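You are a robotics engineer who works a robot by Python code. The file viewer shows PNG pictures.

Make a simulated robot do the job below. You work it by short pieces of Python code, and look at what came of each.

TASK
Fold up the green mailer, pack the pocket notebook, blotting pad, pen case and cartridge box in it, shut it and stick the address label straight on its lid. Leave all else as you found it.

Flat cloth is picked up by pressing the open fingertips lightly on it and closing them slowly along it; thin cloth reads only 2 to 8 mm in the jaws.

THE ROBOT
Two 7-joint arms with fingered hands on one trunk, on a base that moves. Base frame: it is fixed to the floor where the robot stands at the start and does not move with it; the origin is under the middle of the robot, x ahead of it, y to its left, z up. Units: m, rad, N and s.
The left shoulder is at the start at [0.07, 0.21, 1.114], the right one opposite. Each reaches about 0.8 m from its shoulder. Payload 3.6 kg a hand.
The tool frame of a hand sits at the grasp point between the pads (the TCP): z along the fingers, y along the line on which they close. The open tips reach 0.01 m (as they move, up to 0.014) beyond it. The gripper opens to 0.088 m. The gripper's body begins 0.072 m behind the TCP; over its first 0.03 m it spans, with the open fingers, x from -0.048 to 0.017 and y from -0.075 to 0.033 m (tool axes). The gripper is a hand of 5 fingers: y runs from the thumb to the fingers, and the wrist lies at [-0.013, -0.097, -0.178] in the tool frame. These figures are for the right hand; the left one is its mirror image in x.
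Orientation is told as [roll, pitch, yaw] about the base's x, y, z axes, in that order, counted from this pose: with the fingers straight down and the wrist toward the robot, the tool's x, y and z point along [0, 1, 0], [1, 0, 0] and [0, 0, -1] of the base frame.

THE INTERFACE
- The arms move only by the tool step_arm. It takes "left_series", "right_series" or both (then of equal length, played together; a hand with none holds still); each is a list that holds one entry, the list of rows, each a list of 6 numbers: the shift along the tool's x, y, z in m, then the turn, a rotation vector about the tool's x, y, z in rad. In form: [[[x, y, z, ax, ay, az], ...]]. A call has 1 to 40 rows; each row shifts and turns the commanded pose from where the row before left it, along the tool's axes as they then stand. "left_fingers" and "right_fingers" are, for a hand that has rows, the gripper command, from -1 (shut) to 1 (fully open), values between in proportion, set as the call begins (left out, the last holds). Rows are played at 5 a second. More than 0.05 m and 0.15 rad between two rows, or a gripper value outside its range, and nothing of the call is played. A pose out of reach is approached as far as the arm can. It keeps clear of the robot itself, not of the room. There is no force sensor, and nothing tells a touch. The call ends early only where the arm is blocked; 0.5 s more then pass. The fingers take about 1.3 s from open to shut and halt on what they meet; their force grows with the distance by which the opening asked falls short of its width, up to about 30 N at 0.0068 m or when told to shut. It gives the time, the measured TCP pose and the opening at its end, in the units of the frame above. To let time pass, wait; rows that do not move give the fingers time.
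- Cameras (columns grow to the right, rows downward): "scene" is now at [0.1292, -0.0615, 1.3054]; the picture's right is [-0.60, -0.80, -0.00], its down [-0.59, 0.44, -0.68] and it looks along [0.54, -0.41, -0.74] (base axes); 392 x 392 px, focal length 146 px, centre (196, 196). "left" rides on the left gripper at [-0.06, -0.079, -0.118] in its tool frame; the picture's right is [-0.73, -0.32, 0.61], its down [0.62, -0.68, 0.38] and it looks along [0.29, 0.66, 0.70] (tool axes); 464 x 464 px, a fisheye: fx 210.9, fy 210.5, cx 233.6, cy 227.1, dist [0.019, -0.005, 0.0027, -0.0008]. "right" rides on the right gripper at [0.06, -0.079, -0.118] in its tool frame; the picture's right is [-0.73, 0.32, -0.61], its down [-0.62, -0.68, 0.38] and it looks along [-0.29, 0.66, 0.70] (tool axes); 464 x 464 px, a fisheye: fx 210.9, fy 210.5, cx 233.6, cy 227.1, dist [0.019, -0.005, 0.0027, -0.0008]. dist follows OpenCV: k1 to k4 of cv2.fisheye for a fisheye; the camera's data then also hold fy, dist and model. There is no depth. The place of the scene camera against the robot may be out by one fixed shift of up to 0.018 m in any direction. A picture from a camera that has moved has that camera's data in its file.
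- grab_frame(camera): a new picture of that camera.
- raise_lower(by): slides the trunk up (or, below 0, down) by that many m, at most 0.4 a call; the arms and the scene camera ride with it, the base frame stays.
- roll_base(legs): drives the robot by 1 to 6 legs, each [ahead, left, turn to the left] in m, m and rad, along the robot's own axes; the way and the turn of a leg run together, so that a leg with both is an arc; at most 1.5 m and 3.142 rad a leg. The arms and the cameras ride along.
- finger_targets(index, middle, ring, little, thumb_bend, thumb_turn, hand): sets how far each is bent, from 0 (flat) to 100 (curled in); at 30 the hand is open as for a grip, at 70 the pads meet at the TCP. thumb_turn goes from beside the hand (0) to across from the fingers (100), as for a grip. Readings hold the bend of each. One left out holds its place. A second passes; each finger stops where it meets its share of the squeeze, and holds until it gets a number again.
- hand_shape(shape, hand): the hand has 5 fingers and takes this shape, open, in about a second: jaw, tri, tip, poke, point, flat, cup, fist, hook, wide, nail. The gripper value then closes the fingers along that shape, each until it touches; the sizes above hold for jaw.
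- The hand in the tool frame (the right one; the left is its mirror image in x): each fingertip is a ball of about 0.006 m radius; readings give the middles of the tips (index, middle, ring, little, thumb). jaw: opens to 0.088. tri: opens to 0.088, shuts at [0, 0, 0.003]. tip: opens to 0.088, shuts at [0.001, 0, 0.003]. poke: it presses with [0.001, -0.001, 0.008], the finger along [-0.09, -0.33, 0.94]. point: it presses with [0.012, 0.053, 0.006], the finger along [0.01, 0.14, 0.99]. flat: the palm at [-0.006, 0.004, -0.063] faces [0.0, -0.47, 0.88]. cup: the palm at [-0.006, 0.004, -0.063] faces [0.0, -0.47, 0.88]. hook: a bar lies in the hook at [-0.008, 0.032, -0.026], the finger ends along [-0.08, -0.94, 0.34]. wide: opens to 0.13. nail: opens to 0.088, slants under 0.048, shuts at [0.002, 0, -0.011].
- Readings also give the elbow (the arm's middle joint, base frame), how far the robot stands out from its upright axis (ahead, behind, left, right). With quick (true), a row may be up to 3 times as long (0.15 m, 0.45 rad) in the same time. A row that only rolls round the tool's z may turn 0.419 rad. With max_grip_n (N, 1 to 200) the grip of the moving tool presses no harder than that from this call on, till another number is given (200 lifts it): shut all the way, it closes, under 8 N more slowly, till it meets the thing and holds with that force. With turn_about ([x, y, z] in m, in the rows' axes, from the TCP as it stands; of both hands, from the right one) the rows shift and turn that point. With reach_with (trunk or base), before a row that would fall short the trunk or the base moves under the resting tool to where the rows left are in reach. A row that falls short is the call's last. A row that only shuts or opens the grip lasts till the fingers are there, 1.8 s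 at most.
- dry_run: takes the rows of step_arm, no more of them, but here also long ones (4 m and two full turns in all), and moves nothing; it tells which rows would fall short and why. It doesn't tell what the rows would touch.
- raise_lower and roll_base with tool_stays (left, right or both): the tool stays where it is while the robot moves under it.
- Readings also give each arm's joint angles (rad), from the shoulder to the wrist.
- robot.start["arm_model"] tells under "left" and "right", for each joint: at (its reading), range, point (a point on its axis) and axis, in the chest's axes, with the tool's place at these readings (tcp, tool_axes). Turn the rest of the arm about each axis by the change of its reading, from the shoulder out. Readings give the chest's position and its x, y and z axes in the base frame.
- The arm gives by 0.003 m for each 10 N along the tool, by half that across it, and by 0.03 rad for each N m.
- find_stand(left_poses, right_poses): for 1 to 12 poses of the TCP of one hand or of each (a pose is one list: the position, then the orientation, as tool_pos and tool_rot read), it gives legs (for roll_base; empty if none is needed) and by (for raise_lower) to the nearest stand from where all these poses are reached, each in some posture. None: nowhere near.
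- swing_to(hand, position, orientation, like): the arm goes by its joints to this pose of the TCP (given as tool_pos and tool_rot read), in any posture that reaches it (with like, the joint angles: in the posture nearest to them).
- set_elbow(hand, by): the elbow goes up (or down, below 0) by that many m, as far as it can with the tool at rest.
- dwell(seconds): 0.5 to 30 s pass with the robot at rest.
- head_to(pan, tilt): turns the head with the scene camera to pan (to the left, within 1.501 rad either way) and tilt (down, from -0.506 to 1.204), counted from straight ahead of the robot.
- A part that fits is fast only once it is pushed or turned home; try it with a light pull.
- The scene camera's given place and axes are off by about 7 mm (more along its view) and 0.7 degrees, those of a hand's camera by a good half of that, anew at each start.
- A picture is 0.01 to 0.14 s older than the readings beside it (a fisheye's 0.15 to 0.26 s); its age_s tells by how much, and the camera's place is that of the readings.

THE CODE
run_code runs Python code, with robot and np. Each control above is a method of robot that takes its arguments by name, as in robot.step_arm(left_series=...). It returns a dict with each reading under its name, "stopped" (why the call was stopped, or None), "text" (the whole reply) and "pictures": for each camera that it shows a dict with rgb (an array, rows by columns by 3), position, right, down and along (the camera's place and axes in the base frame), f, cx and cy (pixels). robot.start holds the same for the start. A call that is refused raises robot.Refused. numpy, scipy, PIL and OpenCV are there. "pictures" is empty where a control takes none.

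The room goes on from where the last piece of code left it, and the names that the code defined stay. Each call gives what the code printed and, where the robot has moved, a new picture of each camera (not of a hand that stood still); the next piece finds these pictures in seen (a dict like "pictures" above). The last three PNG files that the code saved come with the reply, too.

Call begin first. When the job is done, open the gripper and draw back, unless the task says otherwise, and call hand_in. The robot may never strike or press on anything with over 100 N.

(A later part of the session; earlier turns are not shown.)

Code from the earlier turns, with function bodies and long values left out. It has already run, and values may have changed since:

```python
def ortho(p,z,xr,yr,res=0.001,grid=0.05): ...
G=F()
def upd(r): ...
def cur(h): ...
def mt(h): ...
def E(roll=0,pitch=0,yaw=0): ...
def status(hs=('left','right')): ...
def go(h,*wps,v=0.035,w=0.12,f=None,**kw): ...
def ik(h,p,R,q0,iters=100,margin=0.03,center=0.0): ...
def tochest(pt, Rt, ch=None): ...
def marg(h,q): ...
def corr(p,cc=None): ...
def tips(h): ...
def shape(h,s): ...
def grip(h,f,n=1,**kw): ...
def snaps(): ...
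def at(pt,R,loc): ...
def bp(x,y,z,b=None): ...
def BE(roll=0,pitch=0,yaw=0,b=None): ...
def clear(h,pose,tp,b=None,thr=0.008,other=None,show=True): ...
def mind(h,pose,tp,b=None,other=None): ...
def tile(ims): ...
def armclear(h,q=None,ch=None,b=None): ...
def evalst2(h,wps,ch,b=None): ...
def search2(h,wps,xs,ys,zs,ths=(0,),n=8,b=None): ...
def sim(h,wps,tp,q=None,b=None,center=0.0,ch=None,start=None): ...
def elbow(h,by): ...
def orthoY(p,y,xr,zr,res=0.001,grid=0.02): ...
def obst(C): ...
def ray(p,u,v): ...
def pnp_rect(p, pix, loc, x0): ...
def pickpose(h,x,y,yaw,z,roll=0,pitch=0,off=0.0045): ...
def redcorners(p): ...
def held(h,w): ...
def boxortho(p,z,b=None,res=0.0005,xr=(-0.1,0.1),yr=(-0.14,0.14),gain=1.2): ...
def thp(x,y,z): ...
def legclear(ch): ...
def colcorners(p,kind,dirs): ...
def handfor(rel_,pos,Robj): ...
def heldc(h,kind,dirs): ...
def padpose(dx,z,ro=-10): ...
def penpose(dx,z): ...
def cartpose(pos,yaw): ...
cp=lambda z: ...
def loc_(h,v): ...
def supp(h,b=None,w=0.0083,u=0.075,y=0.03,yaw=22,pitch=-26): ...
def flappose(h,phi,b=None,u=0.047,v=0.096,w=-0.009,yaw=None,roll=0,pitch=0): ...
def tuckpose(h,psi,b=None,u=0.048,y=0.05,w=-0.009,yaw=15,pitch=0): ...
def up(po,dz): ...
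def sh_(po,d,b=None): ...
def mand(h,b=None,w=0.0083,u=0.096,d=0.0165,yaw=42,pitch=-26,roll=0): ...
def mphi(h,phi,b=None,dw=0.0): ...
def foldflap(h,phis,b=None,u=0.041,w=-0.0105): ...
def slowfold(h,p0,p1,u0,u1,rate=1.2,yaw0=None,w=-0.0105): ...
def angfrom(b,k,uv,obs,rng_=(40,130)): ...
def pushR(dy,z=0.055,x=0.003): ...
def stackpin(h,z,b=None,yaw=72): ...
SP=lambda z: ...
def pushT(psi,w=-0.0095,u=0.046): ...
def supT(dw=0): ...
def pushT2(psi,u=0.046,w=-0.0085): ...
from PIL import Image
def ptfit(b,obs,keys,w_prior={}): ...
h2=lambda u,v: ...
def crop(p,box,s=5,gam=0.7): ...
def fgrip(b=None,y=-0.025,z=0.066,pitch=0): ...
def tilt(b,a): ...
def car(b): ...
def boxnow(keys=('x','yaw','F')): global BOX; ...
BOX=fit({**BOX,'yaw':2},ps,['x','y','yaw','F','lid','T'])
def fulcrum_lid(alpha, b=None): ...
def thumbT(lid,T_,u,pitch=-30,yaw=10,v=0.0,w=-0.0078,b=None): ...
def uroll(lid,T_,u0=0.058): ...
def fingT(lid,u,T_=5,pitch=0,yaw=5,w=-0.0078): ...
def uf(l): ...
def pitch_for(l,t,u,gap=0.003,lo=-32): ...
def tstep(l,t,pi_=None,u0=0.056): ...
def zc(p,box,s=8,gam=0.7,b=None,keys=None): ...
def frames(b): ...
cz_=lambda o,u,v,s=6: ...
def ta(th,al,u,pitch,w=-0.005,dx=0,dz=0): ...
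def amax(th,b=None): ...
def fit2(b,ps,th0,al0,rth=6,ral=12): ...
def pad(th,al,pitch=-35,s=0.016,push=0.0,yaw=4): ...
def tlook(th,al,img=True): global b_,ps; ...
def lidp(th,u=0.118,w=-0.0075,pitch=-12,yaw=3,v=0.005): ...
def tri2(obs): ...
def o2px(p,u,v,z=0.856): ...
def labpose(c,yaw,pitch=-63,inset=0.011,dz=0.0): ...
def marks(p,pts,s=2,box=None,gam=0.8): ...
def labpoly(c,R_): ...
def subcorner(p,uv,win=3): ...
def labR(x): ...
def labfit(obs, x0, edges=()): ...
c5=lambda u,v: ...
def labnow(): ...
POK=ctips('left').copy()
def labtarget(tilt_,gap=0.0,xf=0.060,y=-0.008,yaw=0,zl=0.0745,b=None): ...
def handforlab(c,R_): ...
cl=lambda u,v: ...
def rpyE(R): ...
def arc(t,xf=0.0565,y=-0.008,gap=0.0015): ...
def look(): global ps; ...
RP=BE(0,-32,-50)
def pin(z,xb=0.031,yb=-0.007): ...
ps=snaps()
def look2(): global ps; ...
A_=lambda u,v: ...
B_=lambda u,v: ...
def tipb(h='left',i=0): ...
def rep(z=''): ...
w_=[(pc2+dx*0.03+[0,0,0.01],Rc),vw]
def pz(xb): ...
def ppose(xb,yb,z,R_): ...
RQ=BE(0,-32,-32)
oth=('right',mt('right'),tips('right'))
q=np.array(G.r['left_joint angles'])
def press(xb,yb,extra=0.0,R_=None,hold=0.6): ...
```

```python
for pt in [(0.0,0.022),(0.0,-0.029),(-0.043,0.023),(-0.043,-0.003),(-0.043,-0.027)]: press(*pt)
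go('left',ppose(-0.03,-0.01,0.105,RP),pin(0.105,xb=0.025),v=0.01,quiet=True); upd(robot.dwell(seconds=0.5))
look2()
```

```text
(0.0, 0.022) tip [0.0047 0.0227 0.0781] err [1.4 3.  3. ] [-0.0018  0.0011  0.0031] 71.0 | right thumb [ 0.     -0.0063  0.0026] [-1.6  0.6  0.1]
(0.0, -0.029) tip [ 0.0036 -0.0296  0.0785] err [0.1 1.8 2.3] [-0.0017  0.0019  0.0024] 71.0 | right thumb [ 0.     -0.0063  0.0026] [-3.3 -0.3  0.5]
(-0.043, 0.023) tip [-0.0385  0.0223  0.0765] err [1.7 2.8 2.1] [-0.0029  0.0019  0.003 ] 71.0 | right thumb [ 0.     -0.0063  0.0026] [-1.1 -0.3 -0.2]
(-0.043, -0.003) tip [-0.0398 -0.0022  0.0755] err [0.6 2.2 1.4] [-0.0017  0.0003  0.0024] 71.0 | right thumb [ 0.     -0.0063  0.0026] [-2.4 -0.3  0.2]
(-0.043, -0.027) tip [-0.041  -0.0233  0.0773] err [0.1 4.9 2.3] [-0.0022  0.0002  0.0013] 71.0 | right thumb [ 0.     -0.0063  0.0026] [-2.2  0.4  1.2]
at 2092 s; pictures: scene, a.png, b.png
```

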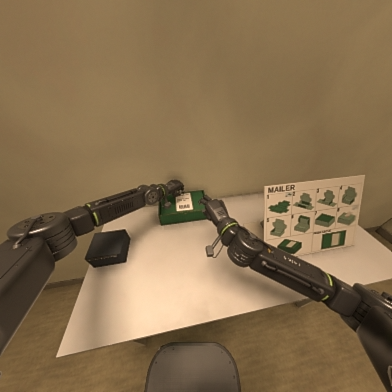

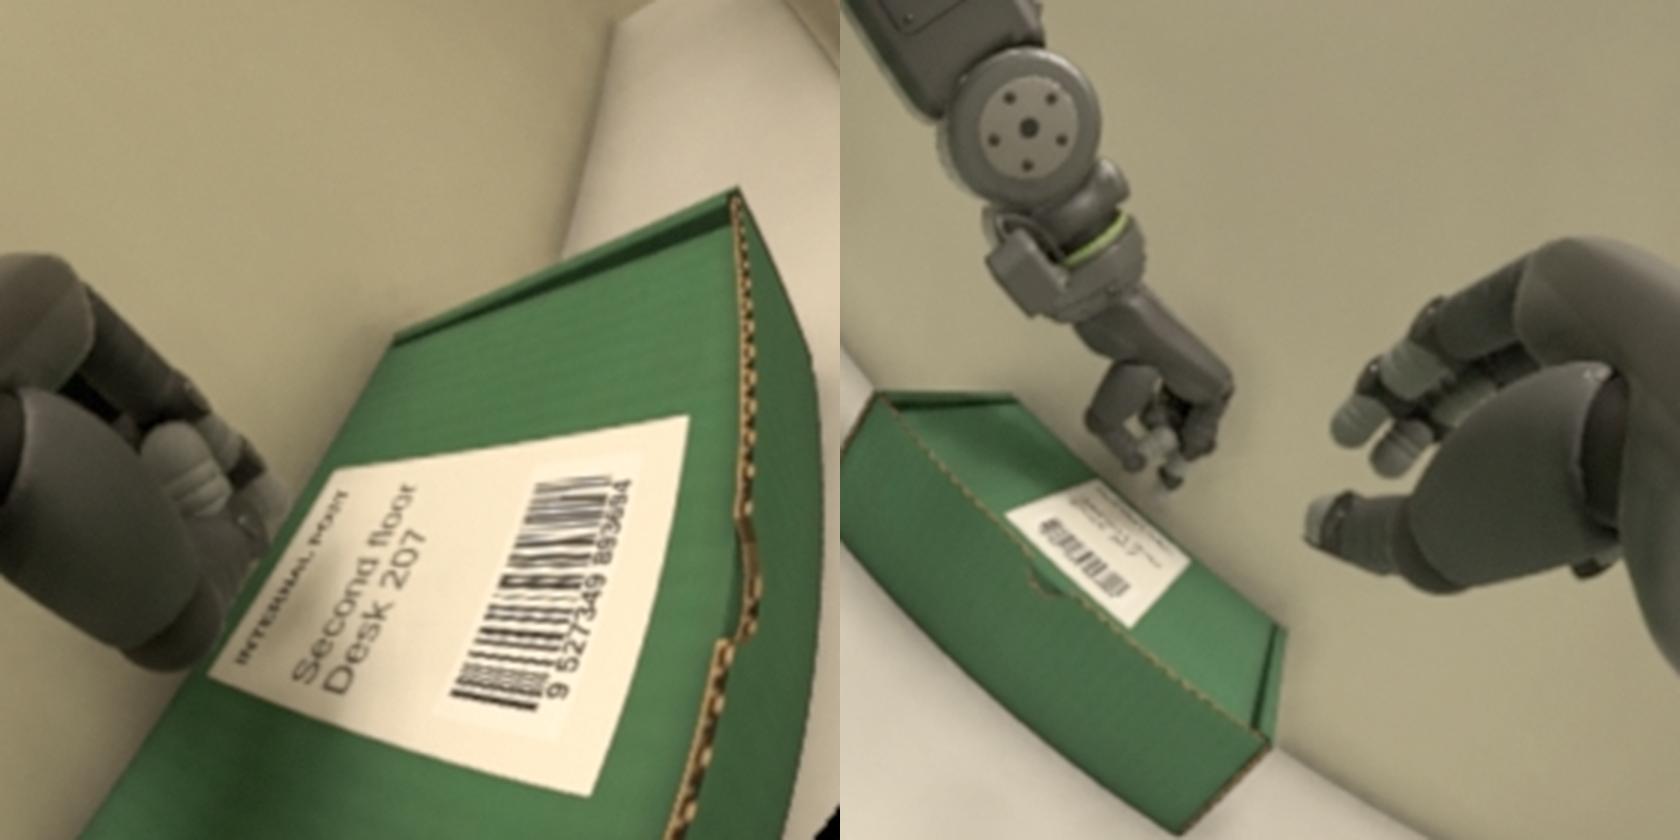

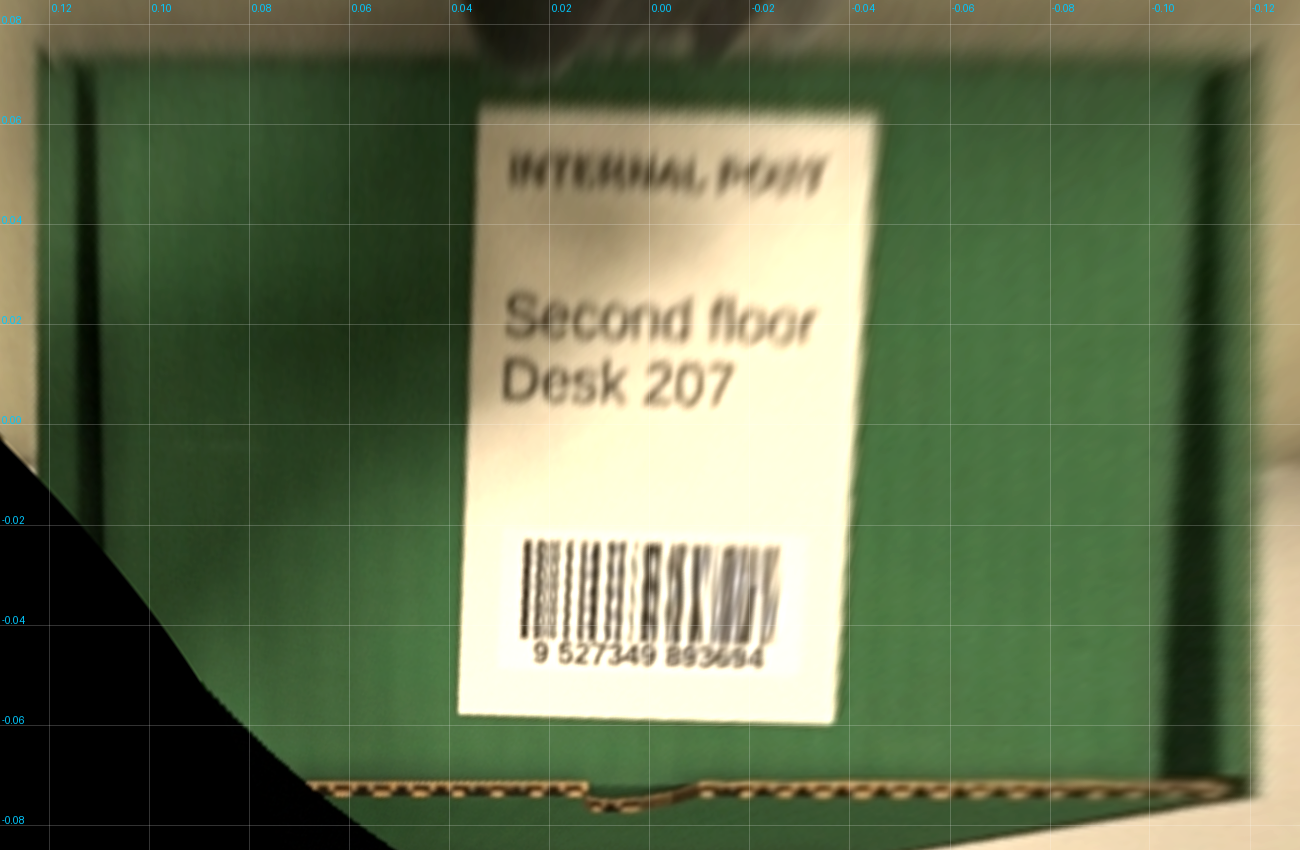

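```python
def rub(x0,x1,yb,lift_=0.001):
    go('left',ppose(x0,yb,0.092,RP),v=0.012,w=0.05,quiet=True)
    go('left',ppose(x0,yb,pz(x0)+0.006,RP),v=0.005,quiet=True)
    go('left',ppose(x0,yb,pz(x0)+lift_,RP),v=0.002,quiet=True); rep('start')
    go('left',ppose(x1,yb,pz(x1)+lift_,RP),v=0.003,quiet=True); rep('end')
    go('left',ppose(x1,yb,pz(x1)+0.008,RP),v=0.003,quiet=True); go('left',ppose(x1,yb,0.094,RP),v=0.006,quiet=True)
rub(-0.012,0.006,-0.003)
go('left',pin(0.105,xb=0.025),v=0.01,quiet=True); upd(robot.dwell(seconds=0.5))
look2()
```

```text
start tip [-0.0102 -0.002   0.0774] err [-1.2  2.8  1.5] [-0.0018  0.0007  0.0028] 71.0 | right thumb [ 0.     -0.0063  0.0026] [-3.5 -0.5  1.1]
end tip [ 0.0087 -0.0017  0.0787] err [-0.2  3.2  2.3] [-0.0018  0.0007  0.0028] 71.0 | right thumb [ 0.     -0.0063  0.0026] [-3.6 -0.9  1.2]
at 2102 s; pictures: scene, a.png, b.png
```

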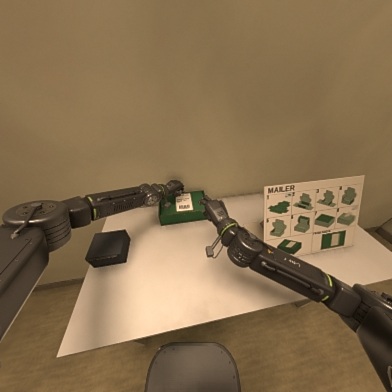

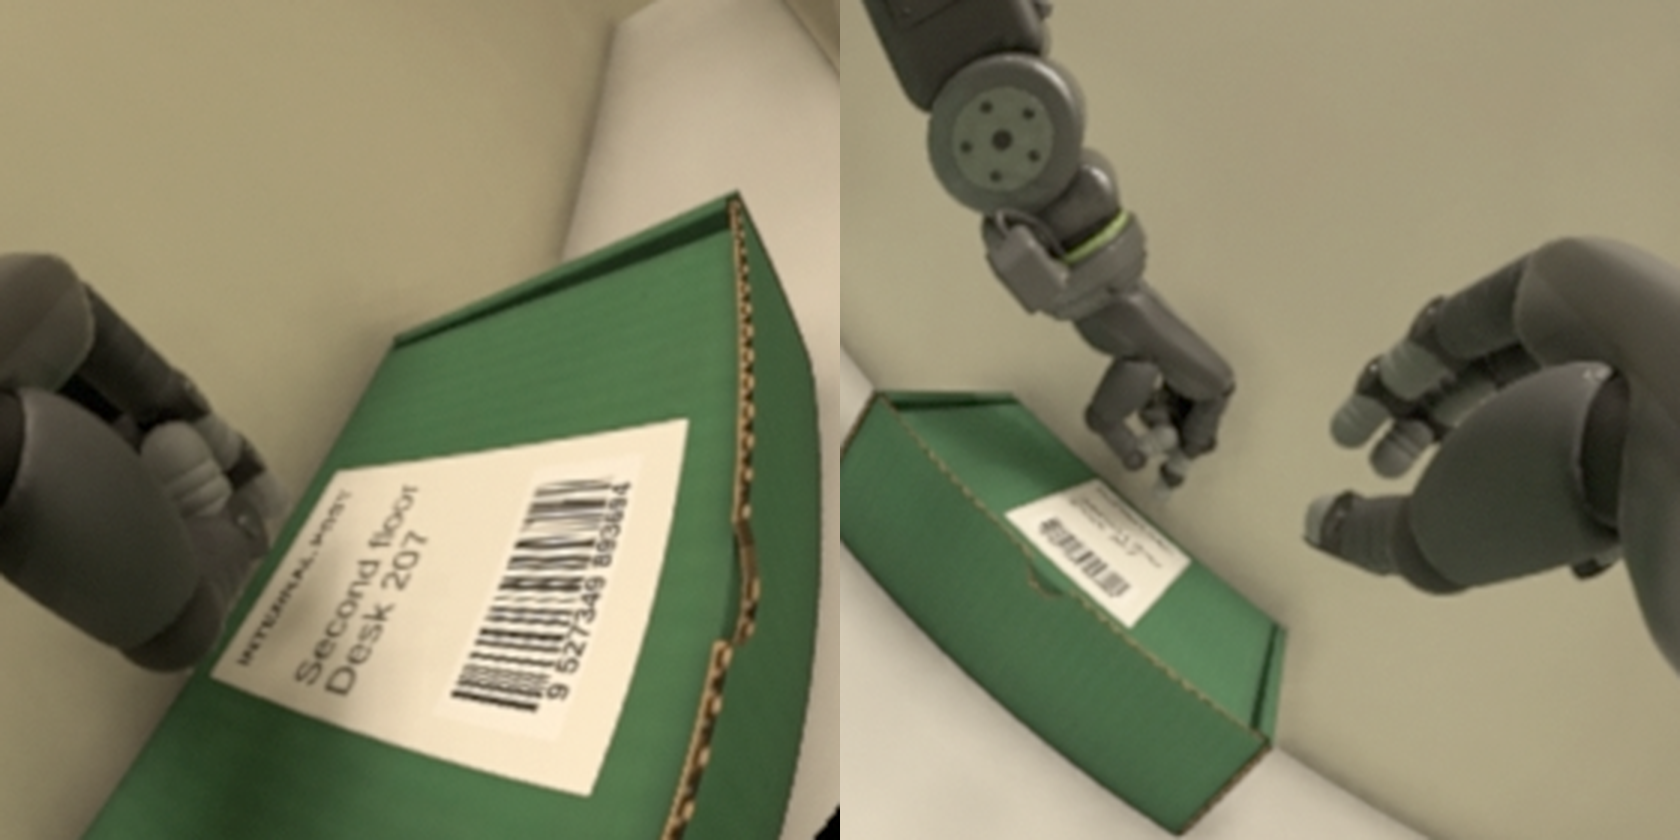

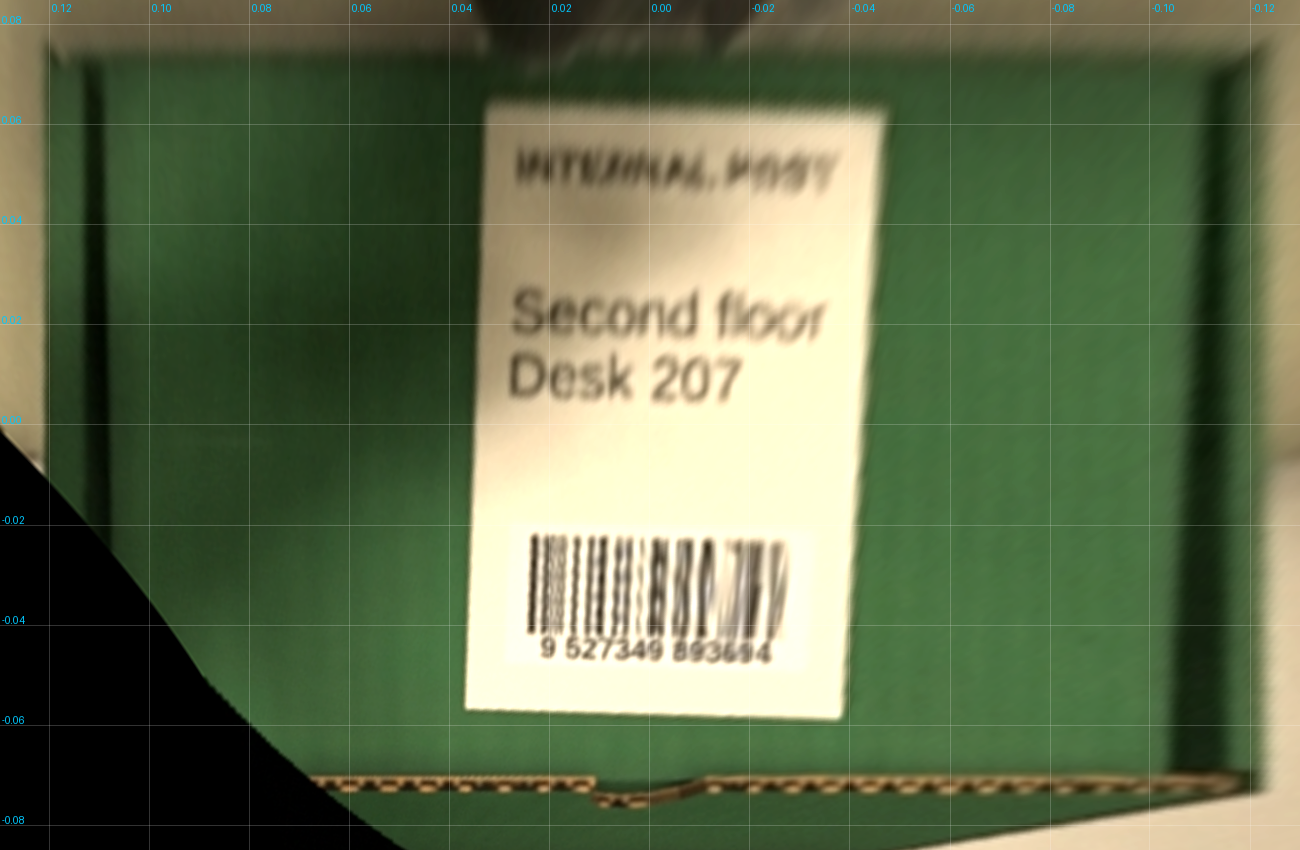

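```python
for yb in (-0.004,0.021,-0.029): rub(-0.046,0.032,yb,lift_=0.0)
go('left',pin(0.105,xb=0.025),v=0.01,quiet=True); upd(robot.dwell(seconds=0.5))
look2()
```

```text
start tip [-0.0441 -0.0036  0.0765] err [-1.6  3.3  2.7] [-0.0021  0.0016  0.0035] 70.0 | right thumb [ 0.     -0.0063  0.0026] [-3.6 -0.9  1.2]
end tip [ 0.0337 -0.0033  0.0817] err [-2.9  3.5  3.7] [-0.0012  0.0033  0.0022] 68.0 | right thumb [ 0.     -0.0063  0.0026] [-3.4 -1.   1.1]
start tip [-0.0431  0.0244  0.076 ] err [0.1 5.1 2.3] [-0.0019  0.0003  0.0028] 70.0 | right thumb [ 0.     -0.0063  0.0026] [-3.5 -0.6  1.1]
end tip [0.0337 0.0224 0.0808] err [-0.9  2.9  4.7] [-0.0018  0.0002  0.0025] 71.0 | right thumb [ 0.     -0.0063  0.0026] [-3.3 -0.8  1.1]
start tip [-0.0457 -0.025   0.0767] err [-2.7  4.9  2.6] [-0.0012  0.0002  0.0022] 71.0 | right thumb [ 0.     -0.0063  0.0026] [-3.5 -0.8  1.1]
end tip [ 0.0308 -0.0257  0.0794] err [-2.8  4.9  2.8] [-0.0027  0.      0.0018] 71.0 | right thumb [ 0.     -0.0063  0.0026] [-3.4 -0.1  2. ]
at 2141 s; pictures: scene, a.png, b.png
```

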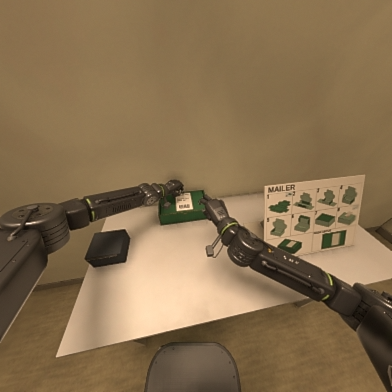

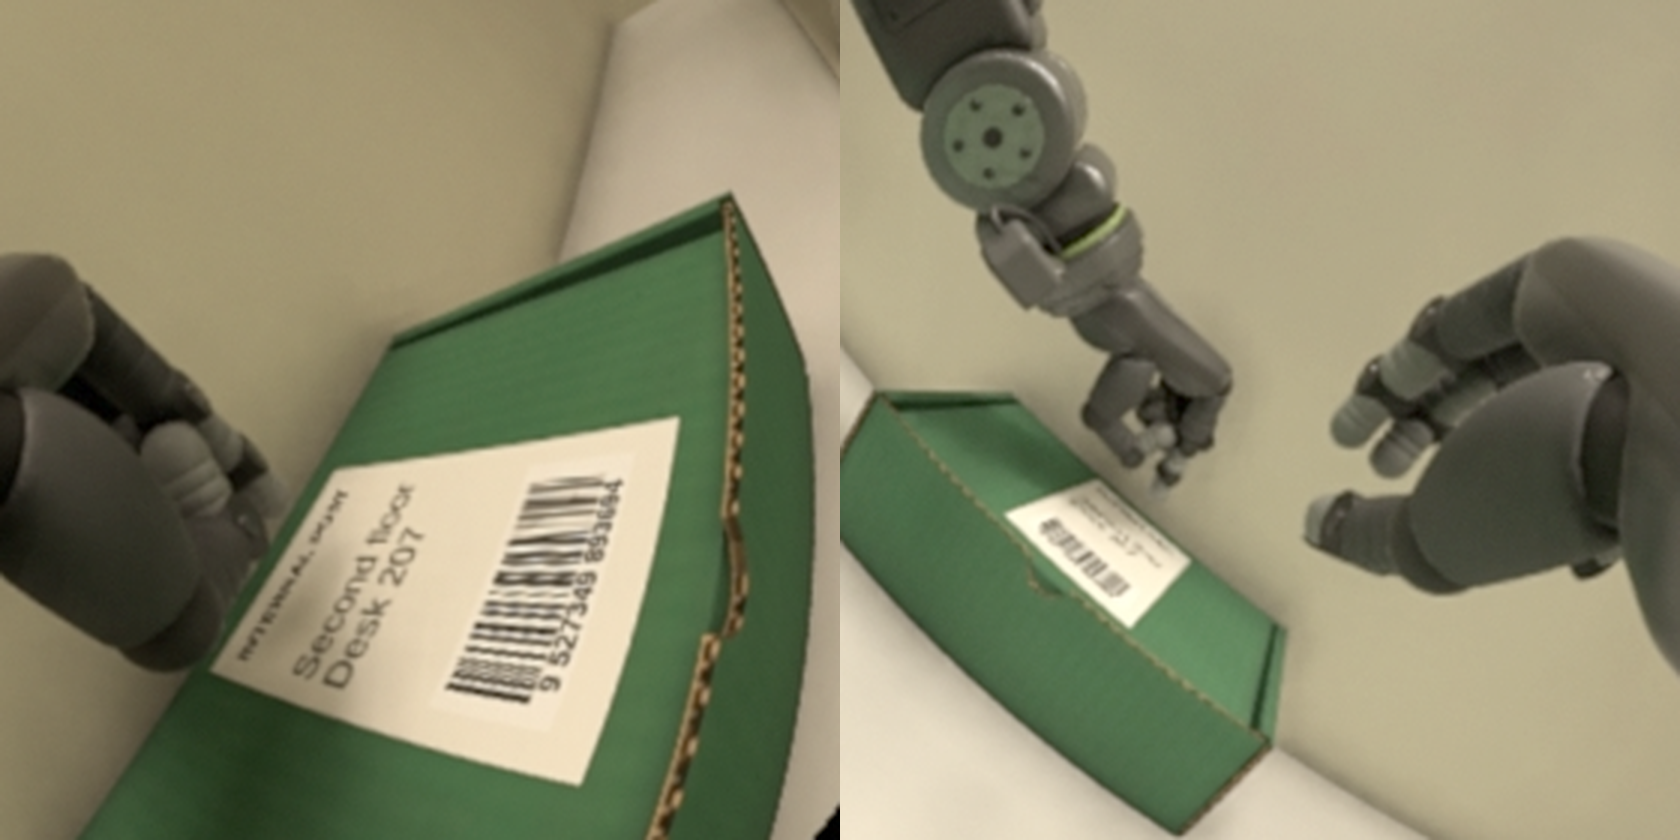

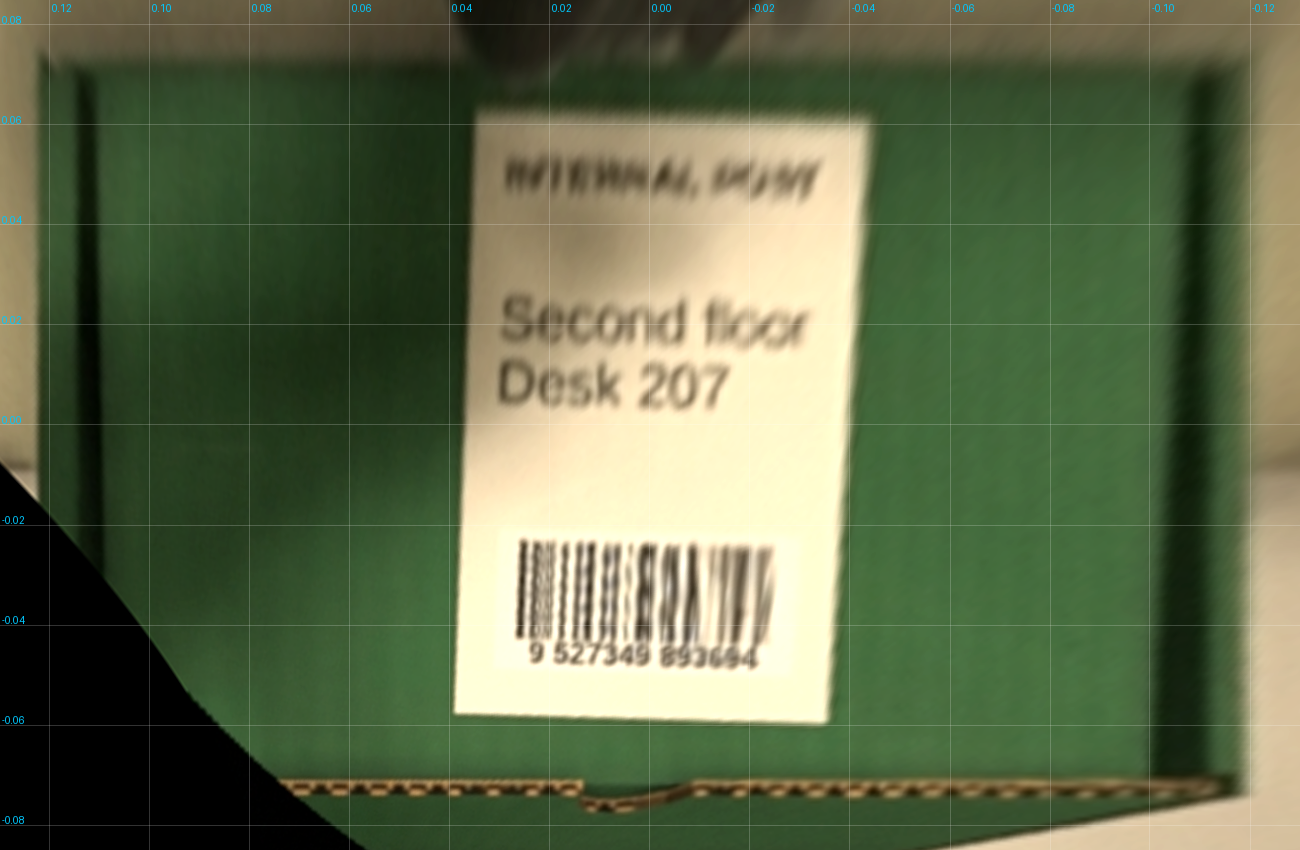

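```python
lv=(np.array([0.409,-0.269,0.970]),E(0,-15,-55))
wl=[at(bp(0.010,0.04,0.14),RP,loc_('left',POK[0])),lv]
sim('left',wl,POK)
go('left',*wl,v=0.02,w=0.08)
shape('right','poke'); 
print(tips('right'))
oth=('left',mt('left'),POK)
def rpose(xb,yb,z,R_): return at(bp(xb,yb,z),R_,POK[0])
for pi_ in (-35,-42,-50):
    R_=BE(0,pi_,5)
    print(pi_); sim('right',[rpose(-0.03,-0.02,0.14,R_),rpose(0.047,-0.003,0.095,R_),rpose(0.047,0.022,0.078,R_),rpose(0.047,-0.03,0.078,R_)],POK)
    print(mind('right',rpose(0.047,0.022,0.078,R_),POK,BOX,oth)['hand'])
```

```text
0 ok [ 1.39  0.66 -1.72  1.36  1.21 -0.09  0.27] marg 0.82 arm {'box': 82, 'wall': 91} hand {'wall': 28, 'lid': 33}
1 ok [ 1.72  0.89 -1.91  1.63  1.81 -0.44 -0.19] marg 0.58 arm {} hand {}
left t-pos [ 0.4057 -0.2643  0.9704] rpy [  0.1 -15.1 -54.9] err mm [-3.3  4.7  0.4] rot err [-0.  -0.1  0.1] w 0.0002 q [1.63, 0.923, -1.778, 1.658, 1.712, -0.504, -0.155] elb [0.13 0.06 1.16]
[[ 0.0007  0.0053  0.0042]
 [-0.0086 -0.0029 -0.0355]
 [-0.021  -0.0062 -0.0419]
 [-0.0334 -0.008  -0.0468]
 [ 0.0094  0.0012 -0.0315]]
-35
0 ok [ 0.88  0.29 -1.09  1.54 -0.09 -0.9   1.05] marg 0.37 arm {} hand {}
1 ok [ 0.97  0.04 -1.09  0.95 -0.19 -0.57  1.12] marg 0.44 arm {'card': 99, 'box': 56} hand {'wall': 15, 'B': 25, 'lid': 14}
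2 ok [ 0.96 -0.05 -1.08  0.84 -0.3  -0.54  1.18] marg 0.35 arm {'box': 39} hand {'wall': 15, 'F': 34, 'B': 18, 'lid': -3, 'T': 35}
3 ok [ 0.95  0.08 -1.08  0.94 -0.2  -0.51  1.13] marg 0.40 arm {'card': 97, 'box': 39} hand {'wall': 14, 'F': 34, 'B': 18, 'lid': -3, 'T': 35}
59
-42
0 ok [ 0.8   0.29 -1.05  1.55 -0.3  -0.81  1.14] marg 0.38 arm {} hand {}
1 ok [ 0.89  0.03 -1.02  0.96 -0.5  -0.5   1.3 ] marg 0.43 arm {'box': 40} hand {'wall': 20, 'F': 36, 'B': 25, 'lid': 14, 'T': 38}
2 ok [ 0.88 -0.07 -0.99  0.84 -0.65 -0.48  1.39] marg 0.34 arm {'box': 24, 'table': 97} hand {'wall': 20, 'F': 19, 'B': 18, 'lid': -3, 'T': 21}
3 ok [ 0.87  0.07 -1.    0.94 -0.55 -0.44  1.34] marg 0.38 arm {'box': 24, 'table': 97} hand {'wall': 19, 'F': 19, 'B': 18, 'lid': -3, 'T': 21}
74
-50
0 ok [ 0.7   0.27 -0.99  1.53 -0.58 -0.71  1.26] marg 0.38 arm {'table': 93} hand {}
1 ok [ 0.81 -0.01 -0.91  0.92 -0.98 -0.42  1.6 ] marg 0.39 arm {'box': 23, 'table': 95} hand {'wall': 25, 'F': 19, 'B': 25, 'lid': 14, 'T': 21}
2 ok [ 0.81 -0.1  -0.91  0.79 -1.17 -0.43  1.77] marg 0.30 arm {'box': 7, 'table': 78} hand {'wall': 26, 'F': 2, 'B': 18, 'lid': -3, 'T': 5}
3 ok [ 0.79  0.03 -0.89  0.89 -1.1  -0.37  1.73] marg 0.35 arm {'box': 7, 'table': 78} hand {'wall': 25, 'F': 2, 'B': 18, 'FR': 34, 'R': 36, 'Rs': 30, 'Ri': 30, 'lid': -3, 'T': 5, 'DR': 28}
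92
at 2146 s; pictures: scene, right, left
```

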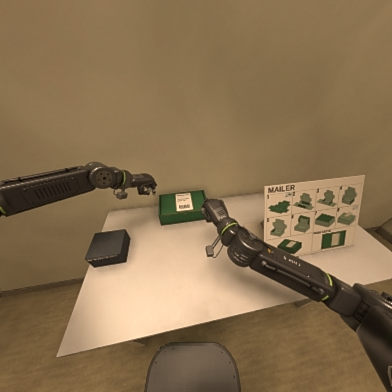

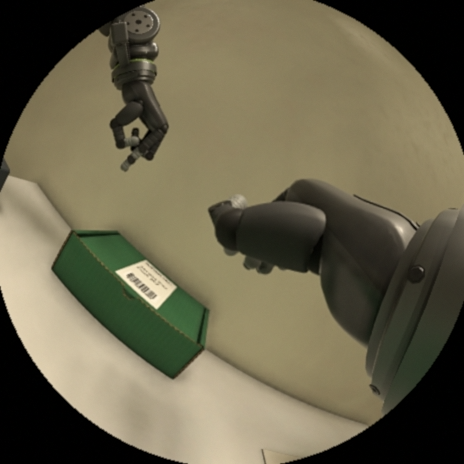

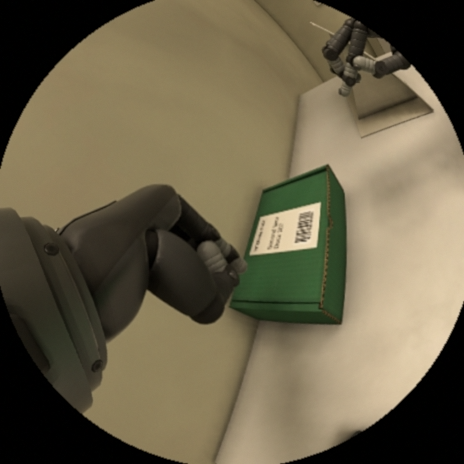

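```python
grip('right',-1,n=3,max_grip_n=200); print(tips('right'))
RR_=BE(0,-39,5)
def rrep(z=''):
    p,R=mt('right'); print(z,'tip',tipb('right').round(4),'err',((p-cur('right')[0])*1000).round(1),tips('right')[0])
go('right',rpose(-0.03,-0.02,0.14,RR_),rpose(0.044,-0.005,0.097,RR_),v=0.018,w=0.08); rrep()
print(mind('right',mt('right'),tips('right'),BOX,oth))
ps=snaps(); Image.fromarray(np.array(crop(ps[1],(150,100,430,380),3,0.8))).save('a.png')
```

```text
[[ 0.0018  0.0001  0.0022]
 [-0.0083 -0.0026 -0.0386]
 [-0.0209 -0.0054 -0.0475]
 [-0.0318 -0.0069 -0.052 ]
 [ 0.0058 -0.0035 -0.0334]]
right t-pos [ 0.5062 -0.3885  0.8802] rpy [ -0.5 -39.1   6.5] err mm [-2.2  3.1  0.9] rot err [-0.3 -0.1 -0.2] w 0.0 q [0.908, 0.052, -1.047, 1.03, -0.354, -0.578, 1.187] elb [ 0.07 -0.58  0.98]
 tip [ 0.0444 -0.0026  0.0985] err [-2.2  3.1  0.9] [0.0018 0.0001 0.0022]
{'table': 92, 'disp': 196, 'label': 217, 'card': 206, 'stand': 249, 'wall': 23, 'base': 90, 'F': 45, 'B': 29, 'FL': 84, 'FR': 84, 'BL': 113, 'BR': 90, 'L': 86, 'R': 85, 'Ls': 82, 'Rs': 80, 'Li': 82, 'Ri': 80, 'lid': 17, 'T': 47, 'DL': 83, 'DR': 79, 'hand': 74}
at 2151 s; pictures: scene, right, a.png
```

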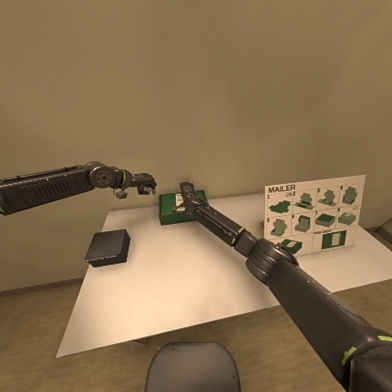

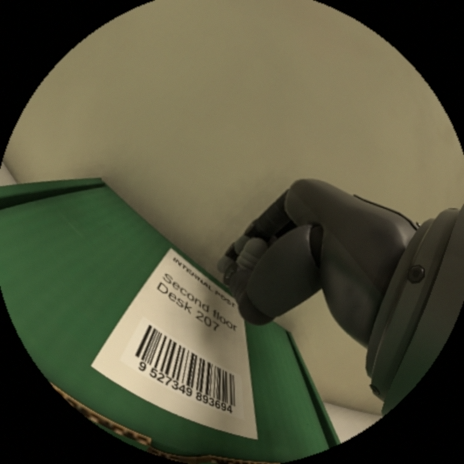

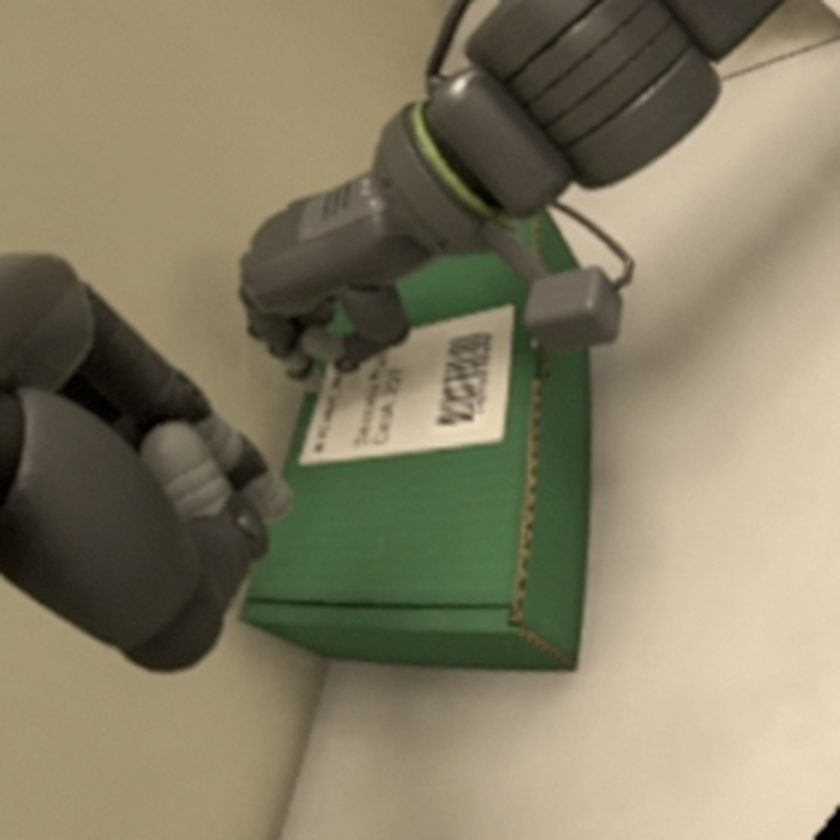

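```python
for yb in (-0.006,0.020,-0.033):
    xb=0.047
    go('right',rpose(xb,yb,0.092,RR_),v=0.01,quiet=True)
    go('right',rpose(xb,yb,0.083,RR_),v=0.004,quiet=True)
    go('right',rpose(xb,yb,0.076,RR_),v=0.002,quiet=True); upd(robot.dwell(seconds=0.6)); rrep(yb)
    go('right',rpose(xb,yb,0.084,RR_),v=0.003,quiet=True); go('right',rpose(xb,yb,0.094,RR_),v=0.006,quiet=True)
go('right',rpose(0.03,-0.012,0.125,RR_),v=0.012,quiet=True); upd(robot.dwell(seconds=0.5))
ps=snaps()
Image.fromarray(np.array(crop(ps[2],(0,130,380,464),3,0.8))).save('a.png')
Image.fromarray(boxortho(ps[2],0.0735,res=0.0002,xr=(-0.085,0.085),yr=(-0.13,0.13),gain=1.3)).save('b.png')
```

```text
-0.006 tip [ 0.049  -0.0051  0.0809] err [-1.   1.   4.1] [0.0024 0.0006 0.0024]
0.02 tip [0.0505 0.02   0.0803] err [0.3 0.7 3.2] [0.0019 0.0009 0.0023]
-0.033 tip [ 0.0504 -0.0329  0.0803] err [-0.2  0.5  3.7] [0.0021 0.001  0.003 ]
at 2172 s; pictures: scene, right, a.png, b.png
```

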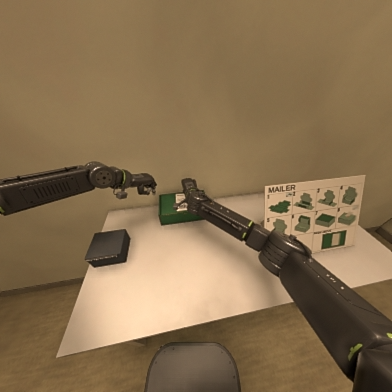

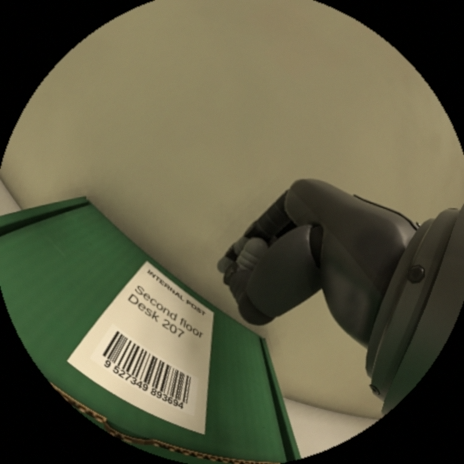

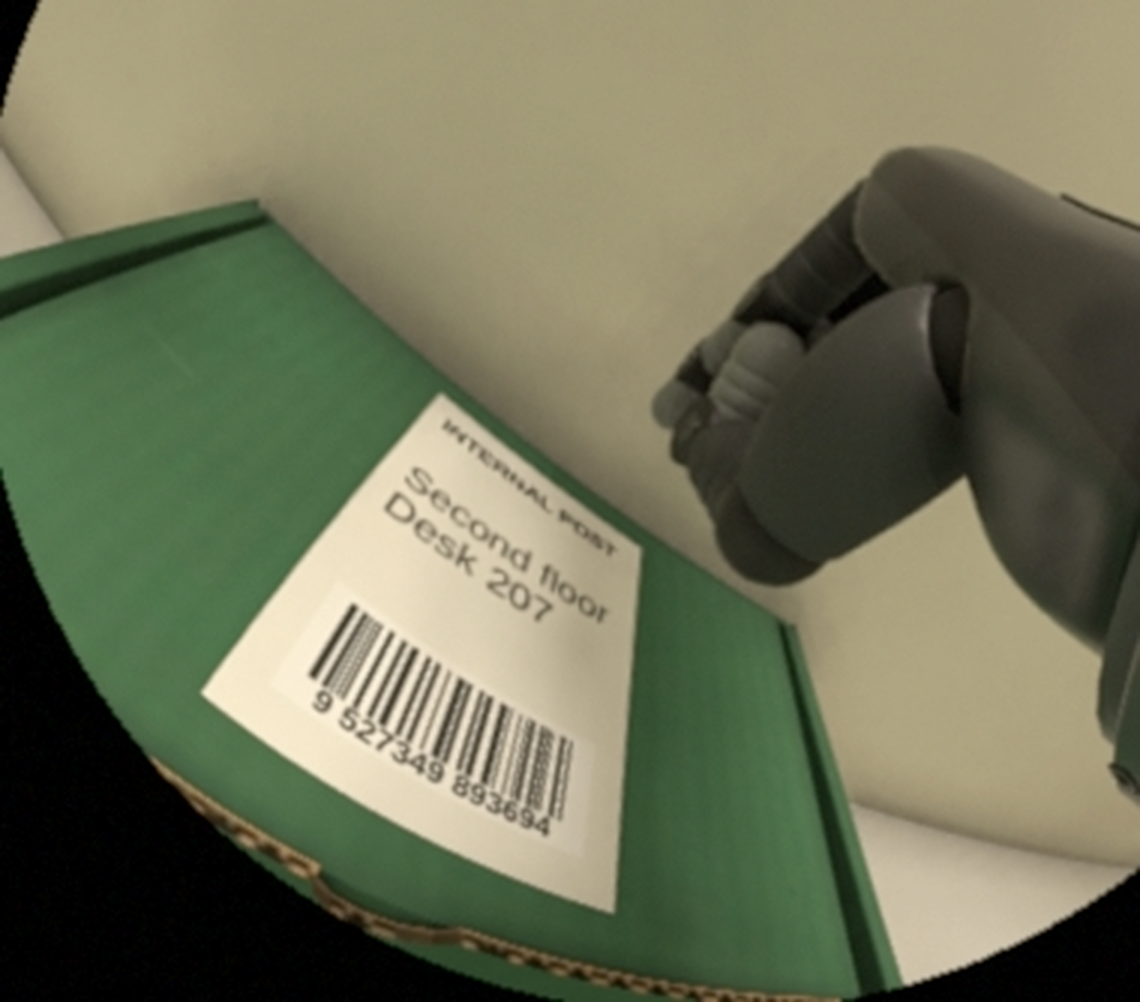

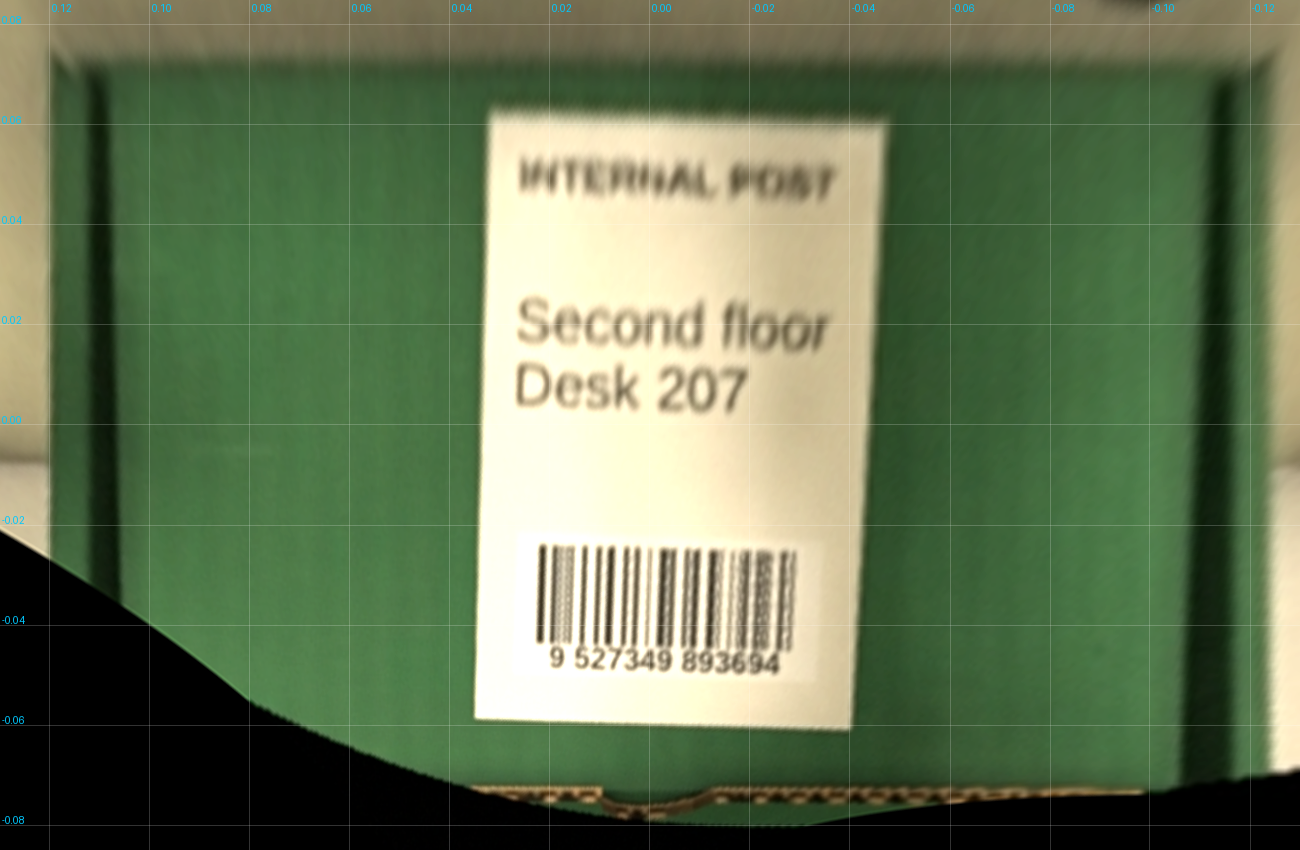

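```python
w_=[rpose(-0.03,-0.02,0.15,RR_),(bp(-0.15,-0.05,0.20),BE(0,-35,10))]
sim('right',w_,POK)
go('right',*w_,v=0.02,w=0.08)
shape('right','jaw'); grip('right',1,n=3)
wl=[(np.array([0.36,-0.24,1.0]),E(0,-15,-50))]
sim('left',wl,POK)
go('left',*wl,v=0.02,w=0.08)
shape('left','jaw'); grip('left',1,n=3)
upd(robot.dwell(seconds=5))
ps=snaps()
Image.fromarray(np.hstack([np.array(crop(ps[i],(0,0,464,464),2,0.8)) for i in (1,2)])).save('a.png')
status()
```

```text
0 ok [ 0.93  0.34 -1.18  1.58 -0.18 -0.89  1.19] marg 0.52 arm {'card': 94, 'box': 90} hand {}
1 ok [ 0.91  0.65 -1.16  2.17  0.05 -1.14  1.11] marg 0.28 arm {} hand {}
right t-pos [ 0.3104 -0.4409  0.9791] rpy [ -0.1 -35.   11.3] err mm [-3.9 -2.1 -0.9] rot err [-0.1  0.  -0.2] w 0.0 q [0.929, 0.654, -1.183, 2.176, 0.04, -1.15, 1.131] elb [ 0.01 -0.74  1.01]
0 ok [ 1.79  1.08 -1.87  1.92  1.47 -0.53  0.2 ] marg 0.60 arm {} hand {}
left t-pos [ 0.3553 -0.2348  1.0047] rpy [ -0.1 -14.9 -50. ] err mm [-4.7  5.2  4.7] rot err [ 0.   0.2 -0. ] w 0.0002 q [1.77, 1.11, -1.838, 1.936, 1.485, -0.557, 0.171] elb [0.08 0.1  1.18]
left t-pos [ 0.3553 -0.2348  1.0046] rpy [ -0.2 -14.8 -50. ] err mm [-4.7  5.2  4.6] rot err [ 0.   0.3 -0.1] w 0.088 q [1.77, 1.11, -1.836, 1.934, 1.491, -0.559, 0.168] elb [0.08 0.1  1.18]
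right t-pos [ 0.3112 -0.4401  0.9804] rpy [ -0.2 -35.   11.3] err mm [-3.1 -1.3  0.4] rot err [-0.2  0.  -0.2] w 0.0822 q [0.93, 0.654, -1.182, 2.176, 0.042, -1.15, 1.129] elb [ 0.01 -0.75  1.01]
at 2184 s; pictures: scene, right, left, a.png
```

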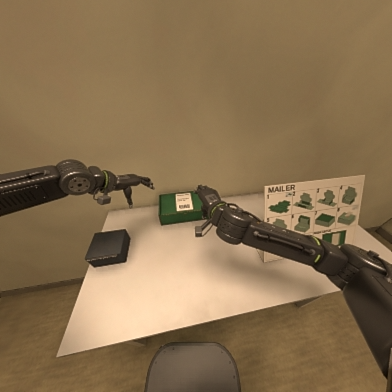

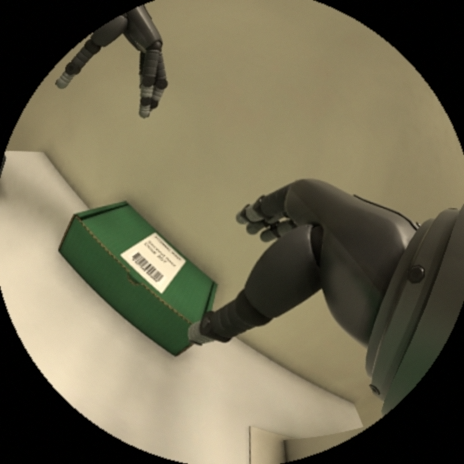

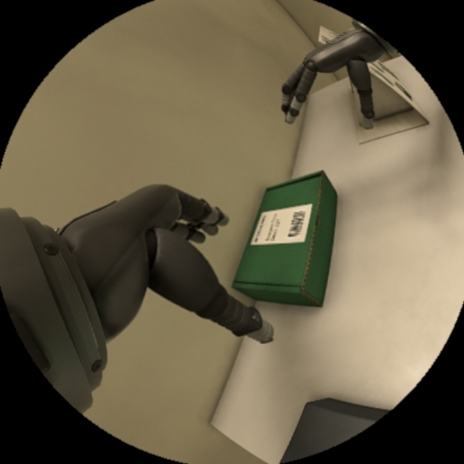

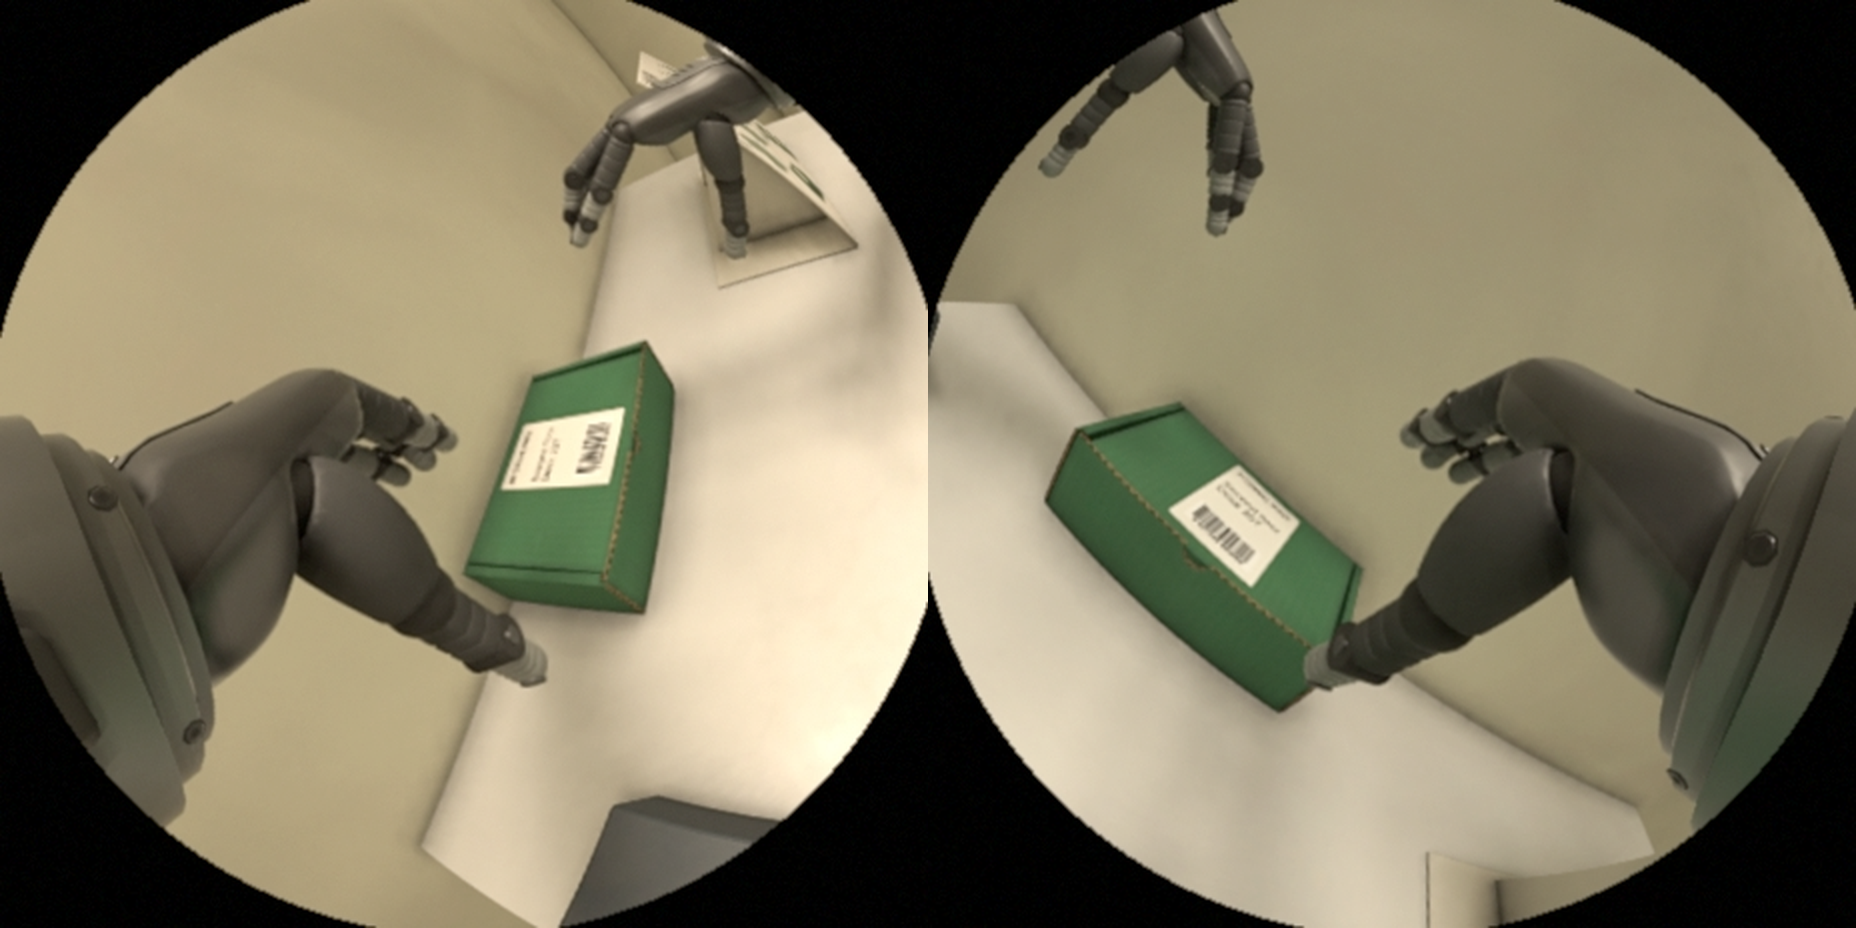

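```python
im1=np.array(ortho(corr(ps[1]),0.78,(0.35,0.62),(-0.62,-0.05),res=0.0005,grid=0.02))
Image.fromarray(im1).save('a.png')
a=np.array(crop(ps[1],(215,160,355,320),6,0.8)); b_=np.array(crop(ps[2],(45,190,225,365),6,0.7))[:960]
Image.fromarray(np.hstack([a,b_])).save('b.png')
s0=robot.start['pictures']['scene']; s0=dict(s0); s0['cam']='scene'
o0=np.array(ortho(corr(s0),0.78,(-0.05,0.65),(-1.2,0.15),res=0.001,grid=0.1)); o1=np.array(ortho(corr(ps[0]),0.78,(-0.05,0.65),(-1.2,0.15),res=0.001,grid=0.1))
Image.fromarray(np.vstack([o0,o1])).save('c.png')
```

```text
at 2184 s; pictures: a.png, b.png, c.png
```

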